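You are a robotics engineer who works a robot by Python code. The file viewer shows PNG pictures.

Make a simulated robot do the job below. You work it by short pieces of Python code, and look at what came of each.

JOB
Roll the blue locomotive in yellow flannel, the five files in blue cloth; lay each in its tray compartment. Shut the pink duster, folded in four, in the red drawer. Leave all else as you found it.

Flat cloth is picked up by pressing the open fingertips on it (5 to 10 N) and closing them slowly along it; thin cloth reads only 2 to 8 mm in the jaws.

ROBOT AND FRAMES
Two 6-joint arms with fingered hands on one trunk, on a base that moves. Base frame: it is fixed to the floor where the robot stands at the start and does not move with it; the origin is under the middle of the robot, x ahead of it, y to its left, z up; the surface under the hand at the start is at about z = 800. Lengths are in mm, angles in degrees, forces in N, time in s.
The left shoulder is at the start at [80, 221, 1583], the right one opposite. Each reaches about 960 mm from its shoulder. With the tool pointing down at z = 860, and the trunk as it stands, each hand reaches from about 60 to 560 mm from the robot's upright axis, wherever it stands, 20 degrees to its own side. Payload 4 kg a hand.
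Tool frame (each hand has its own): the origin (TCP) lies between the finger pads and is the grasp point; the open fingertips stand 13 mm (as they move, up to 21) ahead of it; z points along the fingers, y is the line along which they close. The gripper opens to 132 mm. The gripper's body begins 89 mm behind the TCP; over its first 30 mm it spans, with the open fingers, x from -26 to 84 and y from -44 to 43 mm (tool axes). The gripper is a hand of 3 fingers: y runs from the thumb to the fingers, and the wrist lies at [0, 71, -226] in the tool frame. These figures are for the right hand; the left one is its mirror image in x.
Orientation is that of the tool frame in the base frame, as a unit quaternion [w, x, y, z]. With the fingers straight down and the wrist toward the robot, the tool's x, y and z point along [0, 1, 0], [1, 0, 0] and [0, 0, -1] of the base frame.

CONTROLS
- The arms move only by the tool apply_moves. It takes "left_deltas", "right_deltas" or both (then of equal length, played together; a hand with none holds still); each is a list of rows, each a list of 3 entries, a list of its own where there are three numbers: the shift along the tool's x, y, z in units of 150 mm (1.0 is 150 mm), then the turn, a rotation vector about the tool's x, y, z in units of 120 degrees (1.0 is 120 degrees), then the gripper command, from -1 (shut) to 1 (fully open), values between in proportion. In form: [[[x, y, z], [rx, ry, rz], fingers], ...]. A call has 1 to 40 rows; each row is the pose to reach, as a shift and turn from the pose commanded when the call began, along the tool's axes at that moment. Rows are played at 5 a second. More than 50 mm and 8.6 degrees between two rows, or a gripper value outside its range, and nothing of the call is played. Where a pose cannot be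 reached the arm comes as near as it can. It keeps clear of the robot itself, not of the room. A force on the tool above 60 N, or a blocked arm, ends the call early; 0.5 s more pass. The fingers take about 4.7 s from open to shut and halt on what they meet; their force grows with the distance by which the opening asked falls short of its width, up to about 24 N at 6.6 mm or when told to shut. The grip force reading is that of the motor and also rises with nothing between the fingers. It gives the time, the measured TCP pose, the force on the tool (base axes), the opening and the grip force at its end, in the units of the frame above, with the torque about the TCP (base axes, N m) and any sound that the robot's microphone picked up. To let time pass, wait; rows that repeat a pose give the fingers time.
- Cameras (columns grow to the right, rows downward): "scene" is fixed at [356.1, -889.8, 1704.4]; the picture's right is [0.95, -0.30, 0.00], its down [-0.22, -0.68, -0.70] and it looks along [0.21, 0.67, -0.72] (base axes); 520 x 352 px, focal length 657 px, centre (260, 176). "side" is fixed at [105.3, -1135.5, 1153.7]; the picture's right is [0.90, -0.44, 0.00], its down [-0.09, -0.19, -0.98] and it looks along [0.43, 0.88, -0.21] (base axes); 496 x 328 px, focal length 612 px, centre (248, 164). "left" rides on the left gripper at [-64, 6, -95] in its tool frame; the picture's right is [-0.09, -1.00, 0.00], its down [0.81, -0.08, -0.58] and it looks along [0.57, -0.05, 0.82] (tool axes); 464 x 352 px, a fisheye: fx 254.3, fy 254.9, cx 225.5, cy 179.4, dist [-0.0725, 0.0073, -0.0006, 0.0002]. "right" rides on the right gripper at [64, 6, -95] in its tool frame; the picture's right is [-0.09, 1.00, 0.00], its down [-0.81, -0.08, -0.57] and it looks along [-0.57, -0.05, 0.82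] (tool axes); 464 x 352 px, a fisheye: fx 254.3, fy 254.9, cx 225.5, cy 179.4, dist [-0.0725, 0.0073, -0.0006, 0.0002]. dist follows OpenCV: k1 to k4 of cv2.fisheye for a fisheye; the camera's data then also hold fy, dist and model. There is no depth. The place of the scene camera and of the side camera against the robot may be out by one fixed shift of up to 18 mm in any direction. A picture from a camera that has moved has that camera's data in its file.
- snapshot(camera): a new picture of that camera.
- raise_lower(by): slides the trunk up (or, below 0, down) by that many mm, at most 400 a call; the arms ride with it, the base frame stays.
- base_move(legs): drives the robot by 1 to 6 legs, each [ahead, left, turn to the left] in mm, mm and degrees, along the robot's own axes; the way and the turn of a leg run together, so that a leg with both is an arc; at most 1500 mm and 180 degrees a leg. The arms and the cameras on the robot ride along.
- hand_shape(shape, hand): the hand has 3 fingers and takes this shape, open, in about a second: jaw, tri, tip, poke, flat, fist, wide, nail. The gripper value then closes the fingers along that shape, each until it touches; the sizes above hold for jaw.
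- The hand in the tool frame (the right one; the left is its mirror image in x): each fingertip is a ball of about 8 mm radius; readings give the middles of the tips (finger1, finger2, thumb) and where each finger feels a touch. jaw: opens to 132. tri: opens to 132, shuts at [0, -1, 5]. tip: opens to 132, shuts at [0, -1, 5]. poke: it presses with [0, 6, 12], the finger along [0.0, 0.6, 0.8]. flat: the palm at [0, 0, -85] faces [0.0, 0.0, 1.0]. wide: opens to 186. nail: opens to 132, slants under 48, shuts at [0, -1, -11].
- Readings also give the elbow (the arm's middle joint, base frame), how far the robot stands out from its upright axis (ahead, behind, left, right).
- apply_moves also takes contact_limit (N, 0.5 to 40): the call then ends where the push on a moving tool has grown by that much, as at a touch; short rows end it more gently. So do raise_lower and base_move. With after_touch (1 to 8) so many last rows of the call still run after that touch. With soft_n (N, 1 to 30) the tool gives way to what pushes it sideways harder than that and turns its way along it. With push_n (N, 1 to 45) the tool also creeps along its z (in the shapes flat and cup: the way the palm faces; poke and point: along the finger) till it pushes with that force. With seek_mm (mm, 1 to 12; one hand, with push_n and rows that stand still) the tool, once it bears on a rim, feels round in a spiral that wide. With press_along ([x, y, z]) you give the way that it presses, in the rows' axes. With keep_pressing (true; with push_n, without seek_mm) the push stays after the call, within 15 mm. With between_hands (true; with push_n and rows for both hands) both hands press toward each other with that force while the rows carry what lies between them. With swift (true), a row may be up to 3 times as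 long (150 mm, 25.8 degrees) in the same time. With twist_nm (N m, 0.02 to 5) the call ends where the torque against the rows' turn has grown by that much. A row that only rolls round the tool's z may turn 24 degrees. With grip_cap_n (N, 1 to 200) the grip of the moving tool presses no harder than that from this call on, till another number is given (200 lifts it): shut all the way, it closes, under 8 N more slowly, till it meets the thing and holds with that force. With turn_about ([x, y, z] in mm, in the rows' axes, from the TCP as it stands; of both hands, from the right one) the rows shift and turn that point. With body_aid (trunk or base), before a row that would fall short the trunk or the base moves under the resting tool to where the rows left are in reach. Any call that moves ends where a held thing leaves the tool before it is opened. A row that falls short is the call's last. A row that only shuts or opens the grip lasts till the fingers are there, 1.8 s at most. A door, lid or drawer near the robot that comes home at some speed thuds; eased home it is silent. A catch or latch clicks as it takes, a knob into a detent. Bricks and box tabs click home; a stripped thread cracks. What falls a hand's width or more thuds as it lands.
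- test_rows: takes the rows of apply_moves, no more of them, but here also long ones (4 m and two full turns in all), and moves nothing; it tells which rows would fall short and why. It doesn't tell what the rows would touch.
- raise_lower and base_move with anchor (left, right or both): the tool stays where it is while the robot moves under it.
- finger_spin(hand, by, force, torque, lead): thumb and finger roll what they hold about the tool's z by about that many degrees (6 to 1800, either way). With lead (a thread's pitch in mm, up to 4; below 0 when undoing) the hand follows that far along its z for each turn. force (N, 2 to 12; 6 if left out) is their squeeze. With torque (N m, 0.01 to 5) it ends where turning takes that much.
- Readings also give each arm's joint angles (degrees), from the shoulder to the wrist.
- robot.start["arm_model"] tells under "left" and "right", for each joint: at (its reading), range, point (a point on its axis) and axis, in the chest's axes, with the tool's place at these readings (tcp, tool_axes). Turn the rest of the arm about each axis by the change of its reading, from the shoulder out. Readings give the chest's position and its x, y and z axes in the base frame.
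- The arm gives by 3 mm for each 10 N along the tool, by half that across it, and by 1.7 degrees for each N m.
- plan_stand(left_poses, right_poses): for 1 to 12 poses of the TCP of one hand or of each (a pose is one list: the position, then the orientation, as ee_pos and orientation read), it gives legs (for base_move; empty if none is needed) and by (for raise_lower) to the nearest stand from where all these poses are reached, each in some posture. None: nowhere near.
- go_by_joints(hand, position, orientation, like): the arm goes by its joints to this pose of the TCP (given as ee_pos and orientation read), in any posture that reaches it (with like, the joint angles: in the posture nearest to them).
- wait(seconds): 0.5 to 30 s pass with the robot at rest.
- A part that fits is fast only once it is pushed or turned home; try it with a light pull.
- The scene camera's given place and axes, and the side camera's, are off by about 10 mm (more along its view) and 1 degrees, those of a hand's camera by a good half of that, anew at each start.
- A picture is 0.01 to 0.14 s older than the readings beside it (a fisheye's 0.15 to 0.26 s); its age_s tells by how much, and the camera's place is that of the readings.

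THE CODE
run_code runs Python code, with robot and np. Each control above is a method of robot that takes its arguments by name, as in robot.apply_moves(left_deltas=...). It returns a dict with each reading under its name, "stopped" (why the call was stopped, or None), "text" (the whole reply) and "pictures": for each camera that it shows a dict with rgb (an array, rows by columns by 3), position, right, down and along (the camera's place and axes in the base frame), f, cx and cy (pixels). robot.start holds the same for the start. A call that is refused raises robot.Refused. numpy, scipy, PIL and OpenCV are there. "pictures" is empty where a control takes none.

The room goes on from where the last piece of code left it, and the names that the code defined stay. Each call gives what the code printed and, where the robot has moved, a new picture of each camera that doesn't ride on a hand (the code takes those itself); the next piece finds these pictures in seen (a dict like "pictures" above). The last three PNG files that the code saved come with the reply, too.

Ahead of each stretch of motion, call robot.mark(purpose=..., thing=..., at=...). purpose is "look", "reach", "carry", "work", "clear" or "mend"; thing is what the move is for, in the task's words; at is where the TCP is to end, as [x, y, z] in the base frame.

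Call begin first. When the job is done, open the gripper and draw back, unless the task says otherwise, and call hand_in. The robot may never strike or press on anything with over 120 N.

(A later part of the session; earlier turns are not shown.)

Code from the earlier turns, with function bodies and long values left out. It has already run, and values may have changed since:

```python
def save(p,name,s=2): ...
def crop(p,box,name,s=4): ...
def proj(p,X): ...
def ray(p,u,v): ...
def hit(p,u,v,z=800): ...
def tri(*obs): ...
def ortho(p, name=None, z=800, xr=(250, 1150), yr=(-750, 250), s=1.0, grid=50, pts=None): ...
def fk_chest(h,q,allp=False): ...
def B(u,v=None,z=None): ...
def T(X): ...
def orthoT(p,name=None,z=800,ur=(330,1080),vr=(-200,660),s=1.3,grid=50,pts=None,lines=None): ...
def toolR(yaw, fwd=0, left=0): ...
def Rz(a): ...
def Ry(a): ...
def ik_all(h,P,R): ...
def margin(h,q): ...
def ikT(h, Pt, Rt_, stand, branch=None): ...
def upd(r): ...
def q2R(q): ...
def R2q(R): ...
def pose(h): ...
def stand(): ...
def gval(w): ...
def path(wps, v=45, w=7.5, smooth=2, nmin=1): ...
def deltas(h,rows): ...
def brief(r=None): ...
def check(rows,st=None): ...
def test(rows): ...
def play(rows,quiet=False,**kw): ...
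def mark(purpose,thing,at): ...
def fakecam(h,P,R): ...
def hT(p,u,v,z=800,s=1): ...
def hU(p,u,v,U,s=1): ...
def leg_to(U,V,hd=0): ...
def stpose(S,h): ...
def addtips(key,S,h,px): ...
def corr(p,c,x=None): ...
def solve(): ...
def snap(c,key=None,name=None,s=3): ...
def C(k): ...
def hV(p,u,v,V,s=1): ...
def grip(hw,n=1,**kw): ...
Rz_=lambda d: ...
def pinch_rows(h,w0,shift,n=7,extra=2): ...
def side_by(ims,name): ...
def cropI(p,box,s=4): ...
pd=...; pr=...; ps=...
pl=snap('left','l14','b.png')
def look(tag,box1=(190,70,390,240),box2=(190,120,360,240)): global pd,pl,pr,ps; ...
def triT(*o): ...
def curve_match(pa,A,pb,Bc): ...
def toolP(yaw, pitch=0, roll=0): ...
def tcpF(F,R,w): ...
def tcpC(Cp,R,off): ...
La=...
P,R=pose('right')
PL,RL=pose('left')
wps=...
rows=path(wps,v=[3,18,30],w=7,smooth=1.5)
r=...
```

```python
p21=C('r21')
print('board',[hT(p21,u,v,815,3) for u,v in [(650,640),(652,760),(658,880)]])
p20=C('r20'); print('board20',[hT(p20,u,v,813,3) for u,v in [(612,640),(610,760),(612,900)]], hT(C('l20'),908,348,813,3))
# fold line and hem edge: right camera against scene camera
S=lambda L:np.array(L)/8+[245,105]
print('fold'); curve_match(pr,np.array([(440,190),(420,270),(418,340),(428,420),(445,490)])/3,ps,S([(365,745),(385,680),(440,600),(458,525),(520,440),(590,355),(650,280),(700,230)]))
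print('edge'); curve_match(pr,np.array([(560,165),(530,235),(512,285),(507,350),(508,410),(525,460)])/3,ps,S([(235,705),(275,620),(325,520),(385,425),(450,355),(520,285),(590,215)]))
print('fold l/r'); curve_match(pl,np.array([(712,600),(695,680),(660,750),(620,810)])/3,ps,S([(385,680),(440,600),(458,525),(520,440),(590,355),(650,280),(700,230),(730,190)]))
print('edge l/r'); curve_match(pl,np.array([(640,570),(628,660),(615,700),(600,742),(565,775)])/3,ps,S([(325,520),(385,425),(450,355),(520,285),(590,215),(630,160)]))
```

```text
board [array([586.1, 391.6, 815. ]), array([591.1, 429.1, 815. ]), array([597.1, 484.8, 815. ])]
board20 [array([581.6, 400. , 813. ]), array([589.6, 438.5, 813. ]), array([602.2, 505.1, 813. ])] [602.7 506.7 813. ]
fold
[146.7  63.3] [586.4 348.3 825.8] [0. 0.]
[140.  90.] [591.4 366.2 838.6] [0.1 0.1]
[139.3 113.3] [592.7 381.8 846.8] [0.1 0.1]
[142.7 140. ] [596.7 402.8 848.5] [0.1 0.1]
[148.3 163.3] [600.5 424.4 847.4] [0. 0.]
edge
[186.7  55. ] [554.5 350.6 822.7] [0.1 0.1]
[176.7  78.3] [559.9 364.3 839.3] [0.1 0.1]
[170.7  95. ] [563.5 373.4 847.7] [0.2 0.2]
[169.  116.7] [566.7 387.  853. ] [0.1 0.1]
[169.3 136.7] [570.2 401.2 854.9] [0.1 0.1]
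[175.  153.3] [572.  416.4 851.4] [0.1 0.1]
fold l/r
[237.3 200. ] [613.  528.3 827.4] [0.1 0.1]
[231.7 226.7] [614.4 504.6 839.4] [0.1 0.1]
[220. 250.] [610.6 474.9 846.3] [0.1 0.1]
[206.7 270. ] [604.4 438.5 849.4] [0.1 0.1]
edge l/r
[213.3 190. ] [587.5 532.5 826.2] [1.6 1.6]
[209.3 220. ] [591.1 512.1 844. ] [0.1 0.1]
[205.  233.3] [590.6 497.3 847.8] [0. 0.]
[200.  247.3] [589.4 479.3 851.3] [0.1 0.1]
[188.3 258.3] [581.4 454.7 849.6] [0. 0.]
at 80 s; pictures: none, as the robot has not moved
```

```python
RLh=toolP(-178,45); RRh=toolP(174,45); w=24
FL=[(556,535,862),(570,531,824),(576,531,816),(594,529,816)]
FR=[(524,350,866),(537,346,828),(543,346,819),(565,344,819)]
wps={'left':[(tcpF(F,RLh,w),RLh,w) for F in FL],'right':[(tcpF(F,RRh,w),RRh,w) for F in FR]}
rows=path(wps,v=[25,14,7,6],smooth=1.5); check(rows); r=test(rows)
for h in rows: print([ikT(h,a,b,stand(),-1)[0].round().astype(int).tolist() for a,b,_ in rows[h][::3]])
```

```text
left n 16 min margin 7.1 end q [-28, -23, 0, 102, -99, -30, -76]
right n 16 min margin 27.1 end q [-47, -19, 0, 99, -91, -53, -82]
every row is in reach
left fingertips at the last pose, as now bent (base frame): [[803.0, 46.0, 817.0], [788.0, 27.0, 817.0], [817.0, 21.0, 846.0]]
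right fingertips at the last pose, as now bent (base frame): [[649.0, -98.0, 820.0], [666.0, -81.0, 820.0], [676.0, -108.0, 849.0]]
[[-6, -10, 0, 124, -11, -72, -165], [-17, -24, 0, 124, -30, -43, -146], [-31, -29, 0, 114, -87, -33, -90], [-30, -26, 0, 105, -98, -33, -78], [-29, -24, 0, 103, -100, -31, -76], [-28, -23, 0, 102, -99, -30, -76]]
[[-48, -10, 0, 120, -41, -77, -129], [-52, -18, 0, 118, -61, -65, -113], [-56, -23, 0, 111, -85, -61, -90], [-53, -22, 0, 103, -90, -58, -83], [-50, -20, 0, 100, -91, -55, -81], [-47, -19, 0, 99, -91, -53, -82]]
at 80 s; pictures: scene, side
```

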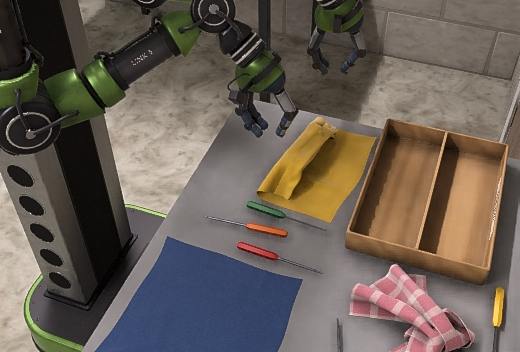

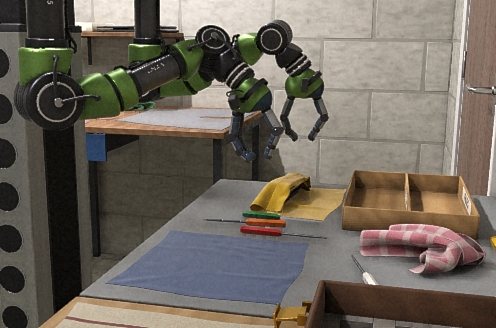

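```python
wps={'left':[(tcpF(F,RLh,w),RLh,w) for F in FL[:3]],'right':[(tcpF(F,RRh,w),RRh,w) for F in FR[:3]]}
rows=path(wps,v=[25,14,7],smooth=1.5)
mark('mend','turn out the folded-back edge of the yellow flannel',wps['right'][-1][0])
r=play(rows); look('23')
```

```text
t=84.0 stopped=None
 left P[586.5 531.8 834.5] yaw -178 z[ 0.71  0.02 -0.7 ] F[-1.5 -0.2  1.3] w 23.7 gf 0.0 q[-30, -26, 0, 104, -100, -33, -75]
 right P[554.4 344.9 837. ] yaw 174 z[ 0.7  -0.07 -0.71] F[ 0.4 -0.2  0.8] w 23.4 gf 0.1 q[-52, -21, 0, 101, -90, -58, -82]
 stand [ 1.2410e+02  4.0380e+02 -2.0000e-01  1.4057e+03]
 extra {"left joints allow a turn about the tool's z of": [20.0, -320.0], "right joints allow a turn about the tool's z of": [290.0, -40.0]}
at 84 s; pictures: scene, side, b.png, a.png, c.png
```

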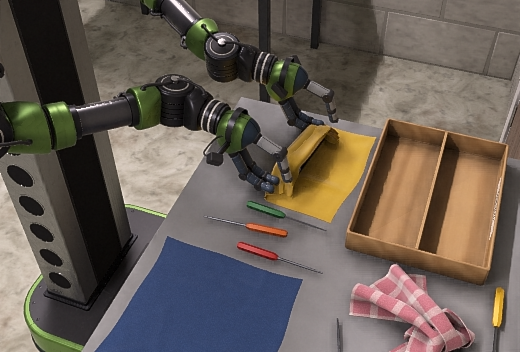

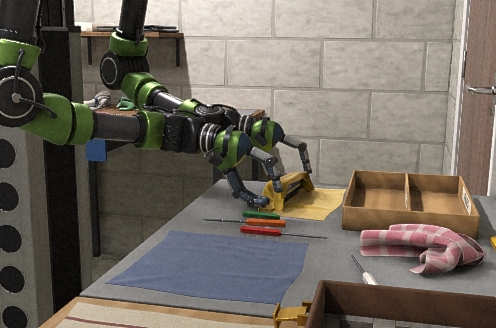

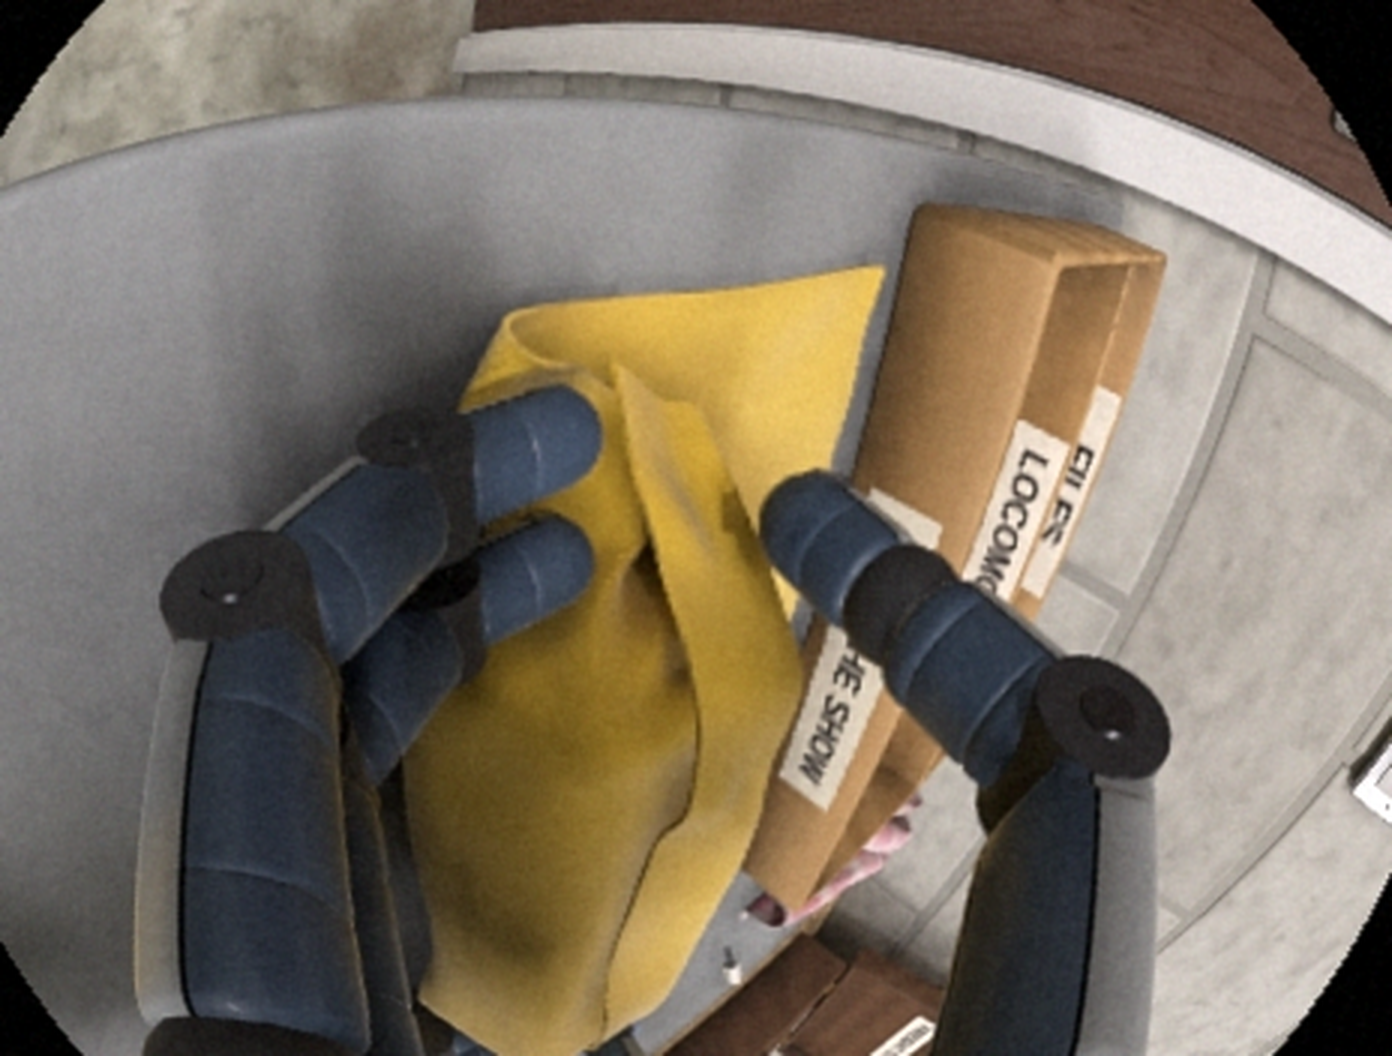

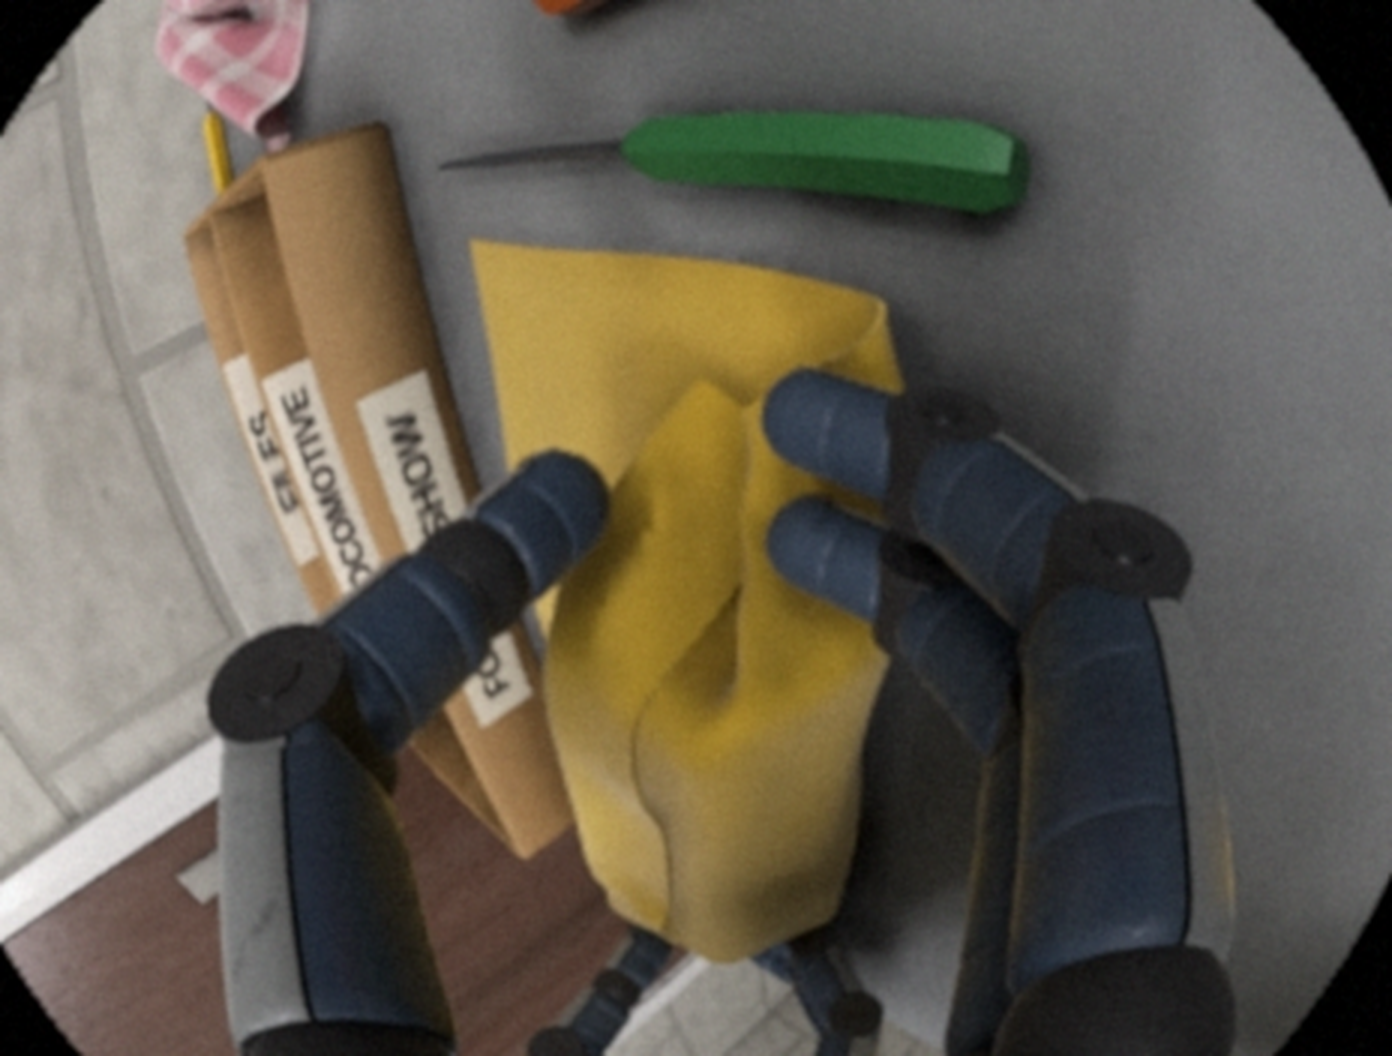

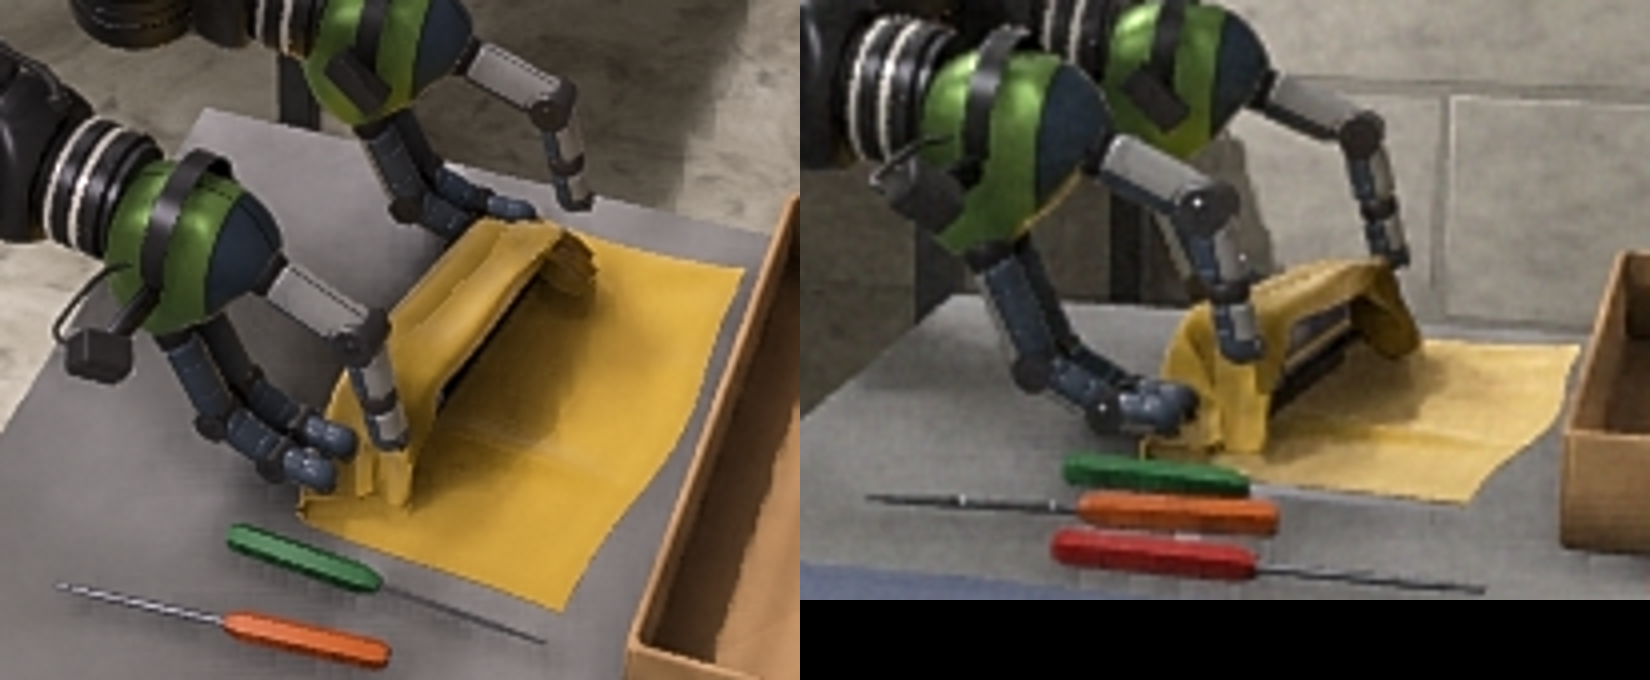

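```python
for V in (350,360,368): print(V,[hV(pr,u,v,V,3).tolist() for u,v in [(640,725),(690,650),(738,590),(738,690),(742,410),(708,380)]])
for V in (515,525,540): print(V,[hV(pl,u,v,V,3).tolist() for u,v in [(617,368),(650,540),(690,680),(690,815),(610,620)]])
side_by([cropI(ps,(245,105,345,215),8),cropI(pd,(240,160,330,220),9)],'c.png')
```

```text
350 [[529.8, 350.0, 870.4], [534.5, 350.0, 857.4], [538.1, 350.0, 844.3], [524.5, 350.0, 859.4], [581.1, 350.0, 794.5], [601.9, 350.0, 783.3]]
360 [[538.8, 360.0, 865.0], [544.4, 360.0, 849.8], [548.4, 360.0, 834.6], [532.6, 360.0, 852.2], [598.6, 360.0, 776.6], [622.8, 360.0, 763.5]]
368 [[546.0, 368.0, 860.6], [552.2, 368.0, 843.7], [556.7, 368.0, 826.8], [539.1, 368.0, 846.3], [612.6, 368.0, 762.2], [639.6, 368.0, 747.6]]
515 [[650.1, 515.0, 750.3], [600.1, 515.0, 817.4], [580.0, 515.0, 847.5], [562.3, 515.0, 864.9], [579.4, 515.0, 830.1]]
525 [[633.1, 525.0, 768.7], [589.4, 525.0, 827.3], [571.8, 525.0, 853.7], [556.3, 525.0, 868.9], [571.3, 525.0, 838.4]]
540 [[607.6, 540.0, 796.2], [573.3, 540.0, 842.2], [559.5, 540.0, 862.9], [547.4, 540.0, 874.8], [559.1, 540.0, 850.9]]
at 84 s; pictures: c.png
```

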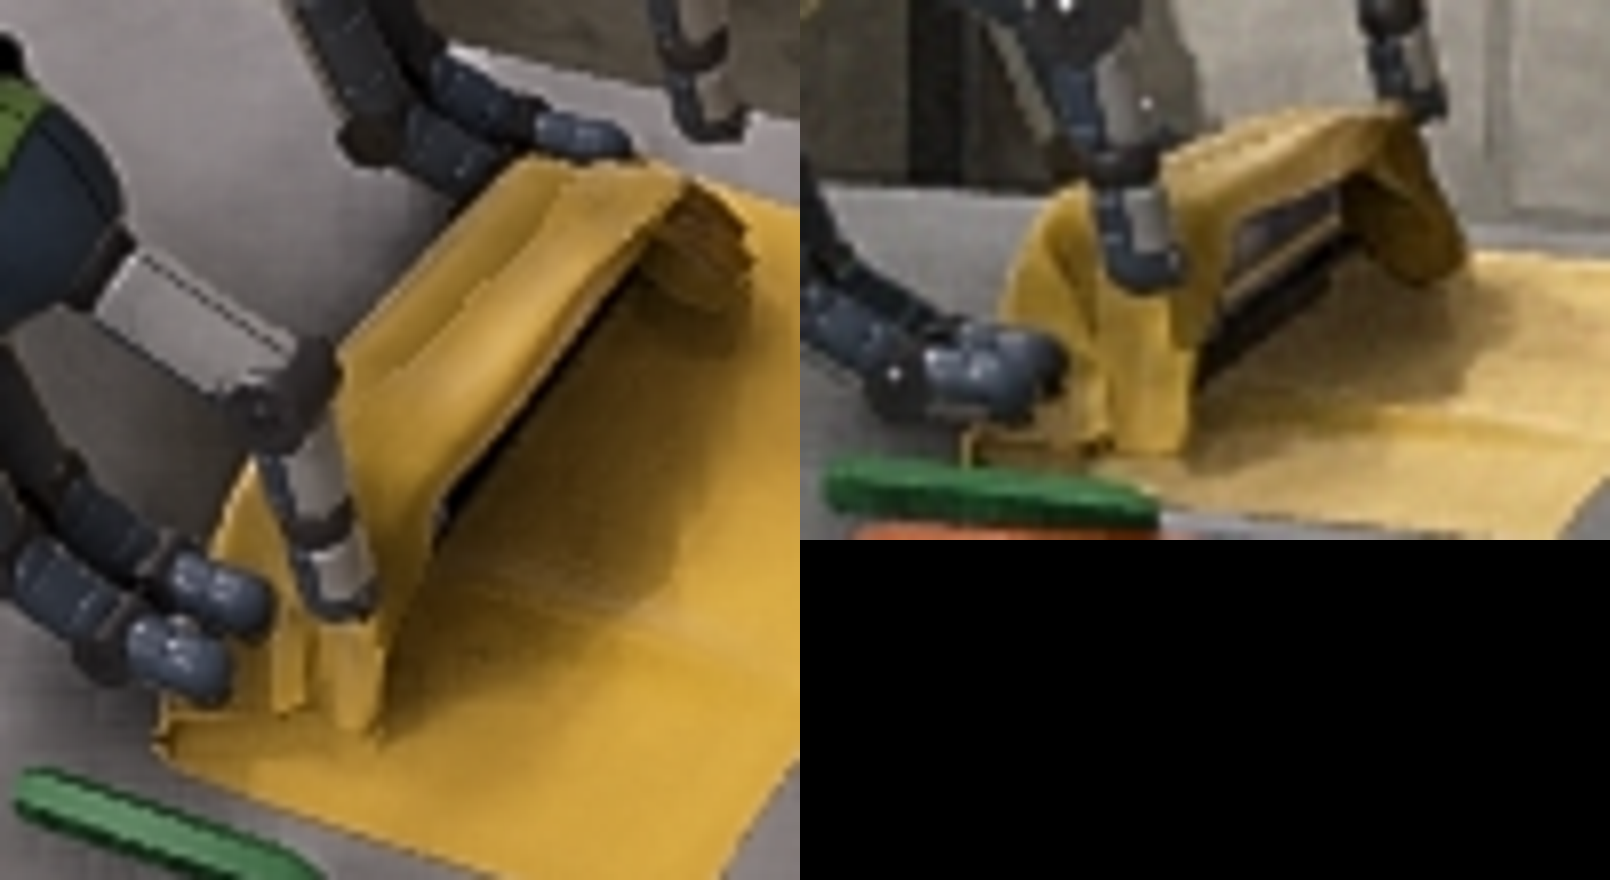

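```python
P,R=pose('right'); PL,RL=pose('left')
wps={'right':[(P+[-14,0,22],R,24),((545,395,890),toolP(173,15),30),((578,441,888),toolP(173,-15),30)],
     'left':[(PL+[-14,2,22],RL,24),((570,575,890),toolP(-172,15),24),((595,605,895),toolP(-170,0),40)]}
rows=path(wps,v=[12,30,25],smooth=1.5); check(rows); r=test(rows)
if 'fall short' not in r['text']:
    r=play(rows); look('24')
```

```text
right n 12 min margin 25.3 end q [-35, 12, 0, 97, -17, -90, -141]
left n 12 min margin 7.3 end q [-6, -7, 0, 118, -11, -73, -165]
every row is in reach
left fingertips at the last pose, as now bent (base frame): [[832.0, 115.0, 889.0], [819.0, 95.0, 889.0], [862.0, 85.0, 891.0]]
right fingertips at the last pose, as now bent (base frame): [[704.0, -14.0, 888.0], [721.0, 2.0, 889.0], [740.0, -35.0, 879.0]]
t=87.0 stopped=None
 left P[595.7 604.6 895. ] yaw -170 z[ 0.  0. -1.] F[-0.4  0.3 -0.2] w 39.0 gf 0.2 q[-6, -7, 0, 119, -11, -73, -165]
 right P[578.6 441.2 889. ] yaw 173 z[-0.25  0.04 -0.97] F[-0.4  0.   0.4] w 28.8 gf 0.0 q[-36, 11, 0, 98, -17, -90, -140]
 stand [ 1.2550e+02  4.0440e+02 -2.0000e-01  1.4057e+03]
 extra {"left joints allow a turn about the tool's z of": [0.0, -80.0], "right joints allow a turn about the tool's z of": [50.0, -30.0]}
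at 87 s; pictures: scene, side, b.png, a.png, c.png
```

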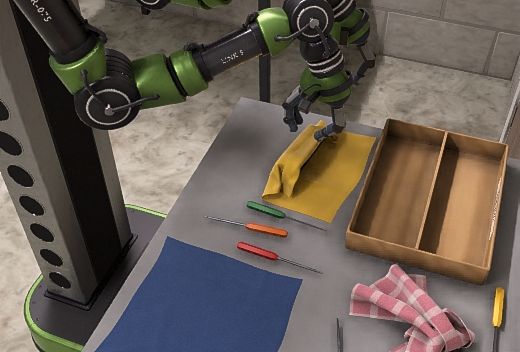

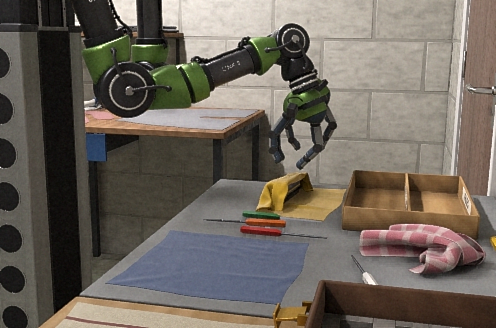

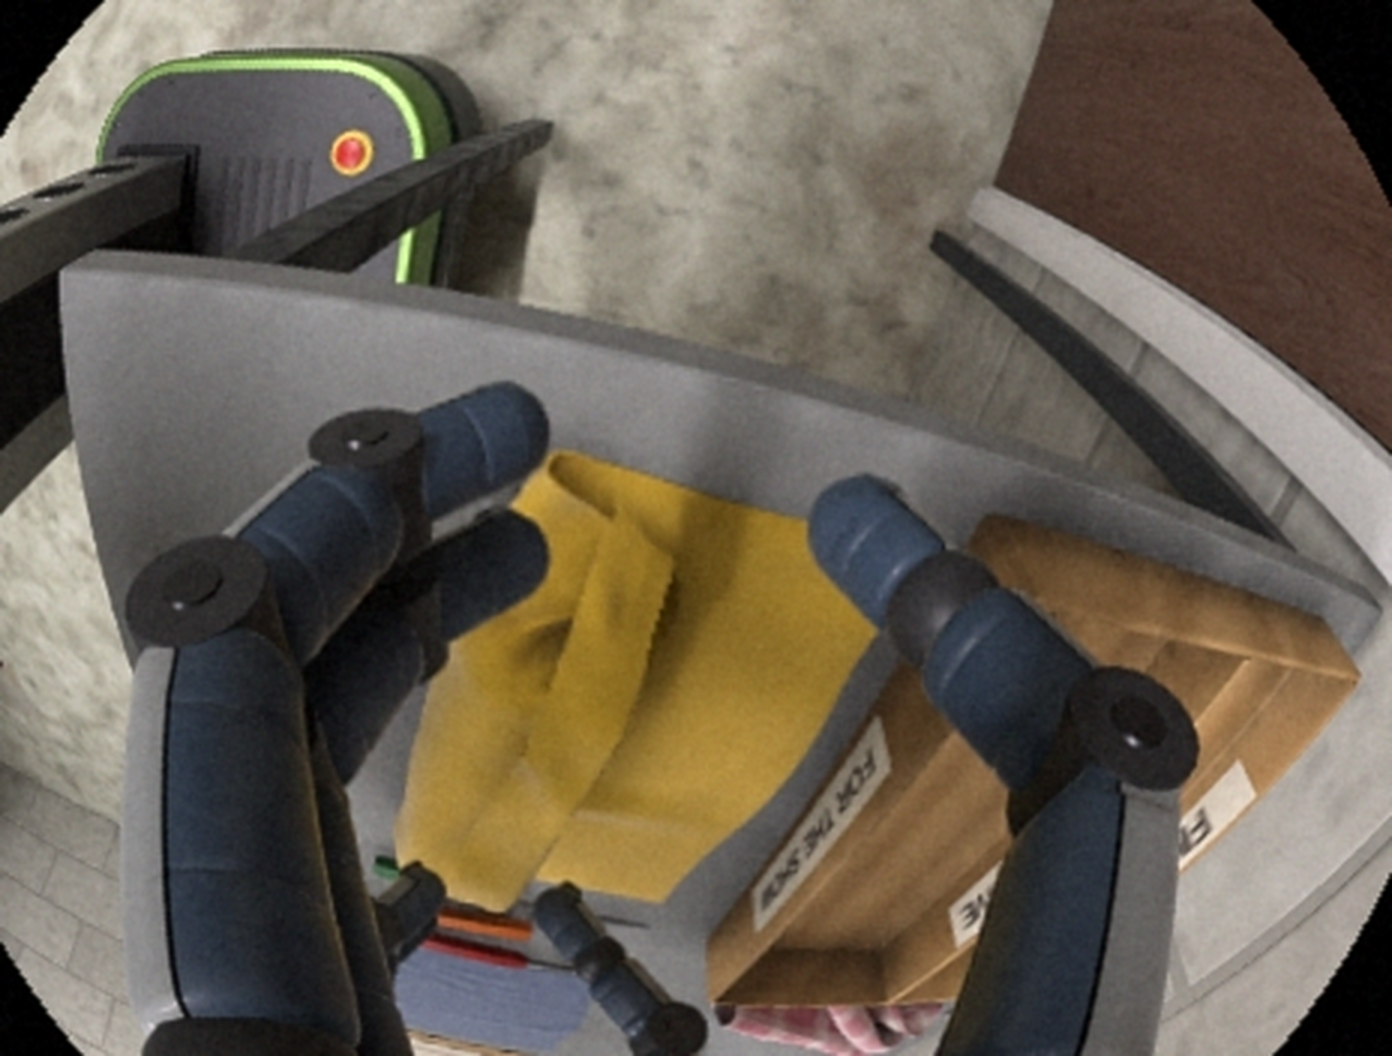

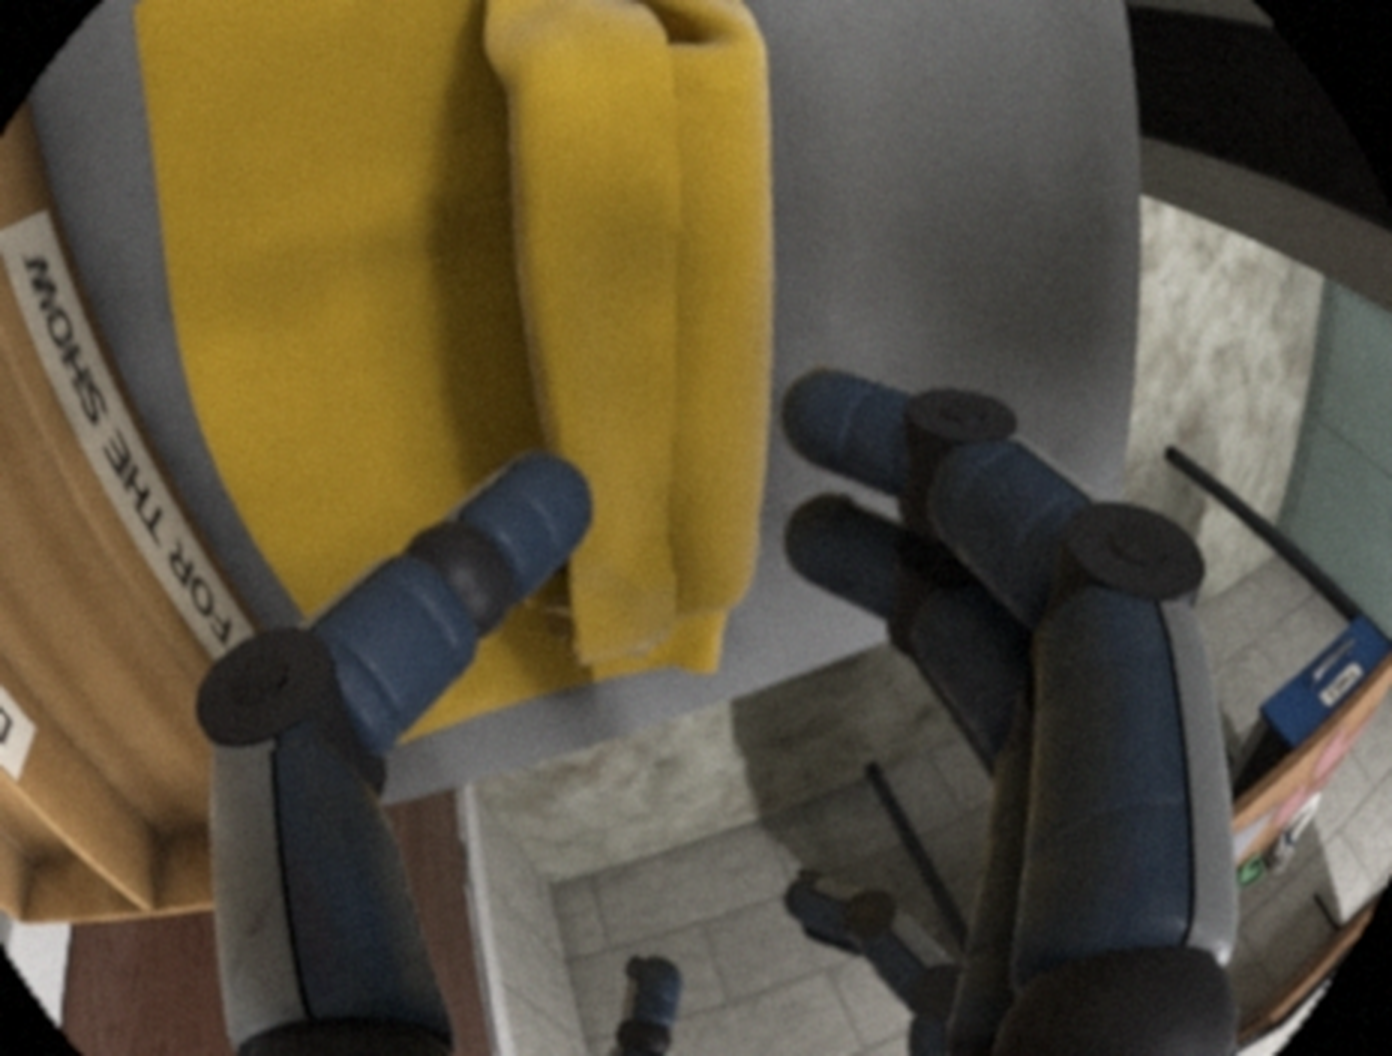

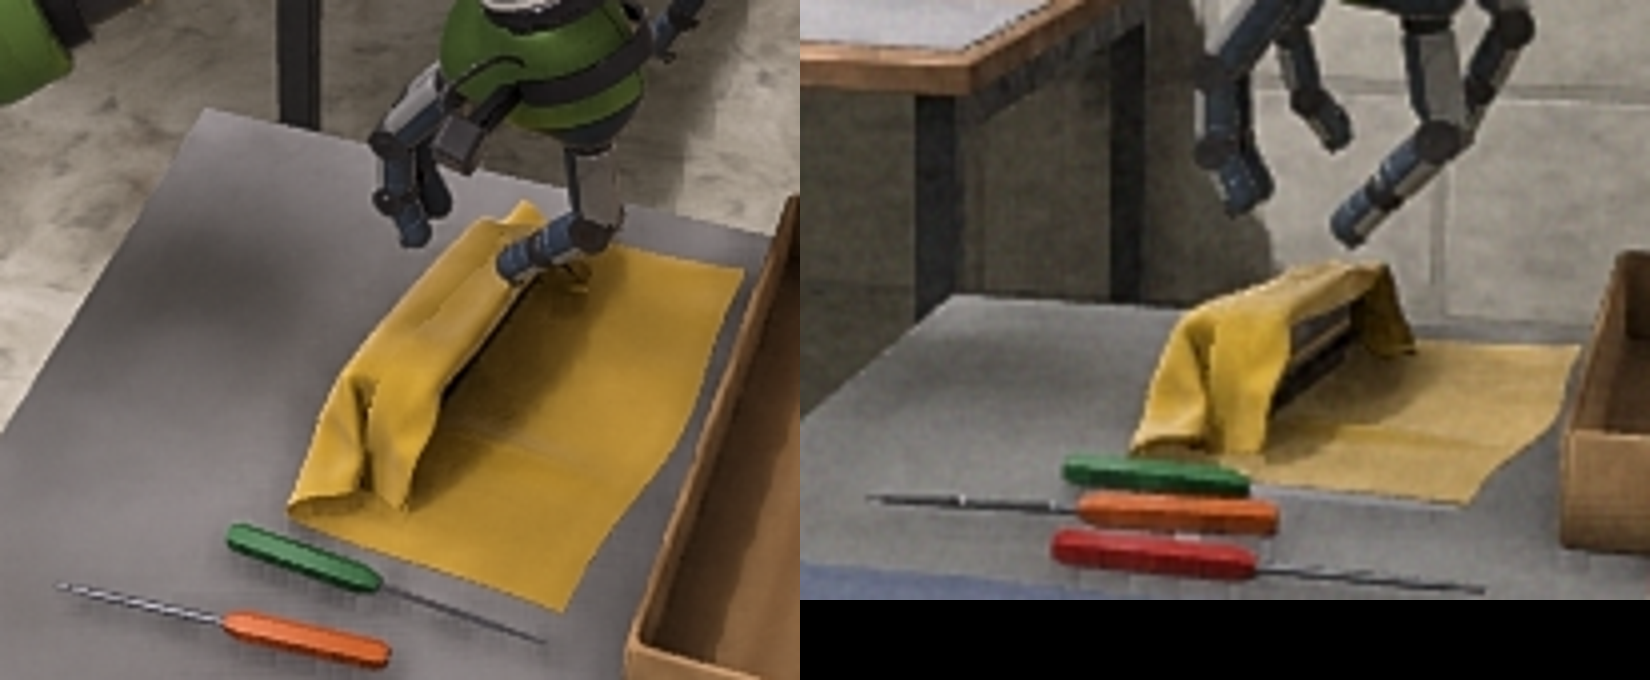

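```python
for z in (847,853):
    print(z,'edge',[hT(pr,u,v,z,3)[:2].tolist() for u,v in [(675,100),(680,250),(675,400),(670,520),(672,600)]])
    print(z,'fold',[hT(pr,u,v,z,3)[:2].tolist() for u,v in [(508,100),(520,270),(540,420),(568,570),(580,650)]])
    print(z,'near',[hT(pr,u,v,z,3)[:2].tolist() for u,v in [(770,100),(774,270),(768,420),(752,570)]])
print('edge l/r'); curve_match(pl,np.array([(555,665),(540,715),(526,757),(500,795),(470,835)])/3,pr,np.array([(675,100),(680,250),(675,400),(670,520),(672,600),(660,650)])/3)
print('fold l/r'); curve_match(pl,np.array([(640,680),(610,740),(575,810),(545,860)])/3,pr,np.array([(508,100),(520,270),(540,420),(568,570),(580,650)])/3)
side_by([cropI(ps,(245,105,345,215),8),cropI(pd,(240,160,330,220),9)],'c.png')
```

```text
847 edge [[557.0, 383.8], [562.6, 413.1], [570.4, 443.6], [577.8, 471.4], [582.4, 493.5]]
847 fold [[585.9, 375.7], [592.3, 407.8], [597.5, 438.5], [602.8, 475.4], [607.3, 499.3]]
847 near [[539.0, 387.3], [544.9, 422.1], [551.8, 454.7], [561.9, 492.8]]
853 edge [[558.5, 383.4], [563.8, 411.5], [571.3, 440.6], [578.4, 467.2], [582.8, 488.4]]
853 fold [[586.1, 375.6], [592.3, 406.4], [597.2, 435.7], [602.3, 471.0], [606.7, 493.9]]
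853 near [[541.3, 386.8], [546.9, 420.0], [553.6, 451.2], [563.2, 487.7]]
edge l/r
[185.  221.7] [586.  511.6 837. ] [0. 0.]
[180.  238.3] [584.5 499.2 846.2] [0. 0.]
[175.3 252.3] [582.8 487.5 853.6] [0. 0.]
[166.7 265. ] [577.  462.6 852.4] [0. 0.]
[156.7 278.3] [568.5 431.  851.7] [0. 0.]
fold l/r
[213.3 226.7] [609.9 510.5 834.9] [1.1 1.1]
[203.3 246.7] [606.2 494.  846. ] [0. 0.]
[191.7 270. ] [601.2 463.8 853.2] [0. 0.]
[181.7 286.7] [596.1 428.8 854.4] [0. 0.]
at 87 s; pictures: c.png
```

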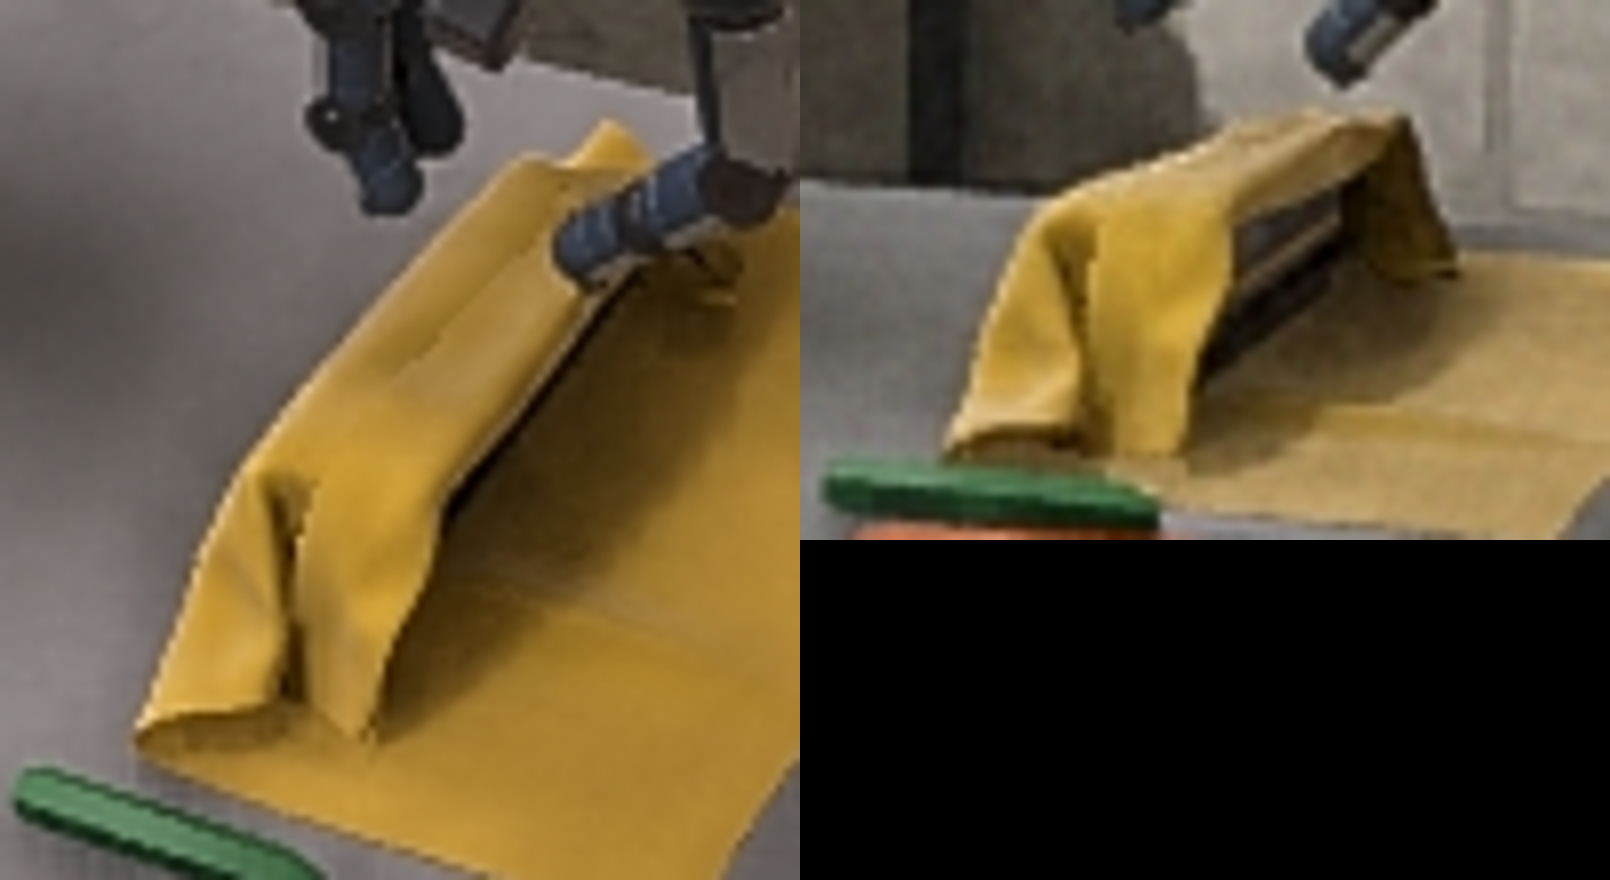

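```python
Rr=toolP(171,-40)
steps=[((570,444,880),40,8),((572,444,868),40,3),((573,444,853),20,5),((591,441,852.5),0,7)]
rows=[]; P,R=pose('right')
seg=path({'right':[(tcpF(steps[0][0],Rr,40),Rr,40),(tcpF(steps[1][0],Rr,40),Rr,40)]},v=[15,8],smooth=1)['right']; rows+=seg
def fseg(F0,w0,F1,w1,n,R,lead=1):
    out=[]
    for k in range(1,n+1):
        f=k/n; F=np.array(F0,float)*(1-f)+np.array(F1,float)*f; w_=w0*(1-f)+w1*f
        out.append((tcpF(F,R,w_),R,w_ if w_>12 else 0))
    return out
rows+=fseg(steps[1][0],40,steps[2][0],20,5,Rr); rows+=[rows[-1]]
rows={'right':rows}; check(rows); r=test(rows)
if 'fall short' not in r['text']:
    mark('mend','draw the yellow flannel tight over the locomotive',rows['right'][-1][0])
    r=play(rows); look('25')
```

```text
right n 12 min margin 19.5 end q [-27, 25, 0, 68, 0, -93, -144]
every row is in reach
right fingertips at the last pose, as now bent (base frame): [[713.0, -20.0, 855.0], [731.0, -5.0, 856.0], [746.0, -40.0, 826.0]]
t=90.0 stopped=None
 left P[596.3 604.8 895. ] yaw -170 z[ 0.  0. -1.] F[-0.3  0.2 -0.2] w 39.0 gf 0.1 q[-6, -7, 0, 119, -11, -73, -165]
 right P[589.8 441.8 844.6] yaw 171 z[-0.64  0.1  -0.77] F[-1.3  0.3  1.6] w 21.4 gf 0.2 q[-28, 25, 0, 69, 0, -94, -144]
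 stand [ 1.2620e+02  4.0440e+02 -2.0000e-01  1.4058e+03]
 extra {"right joints allow a turn about the tool's z of": [80.0, -30.0]}
at 90 s; pictures: scene, side, b.png, a.png, c.png
```

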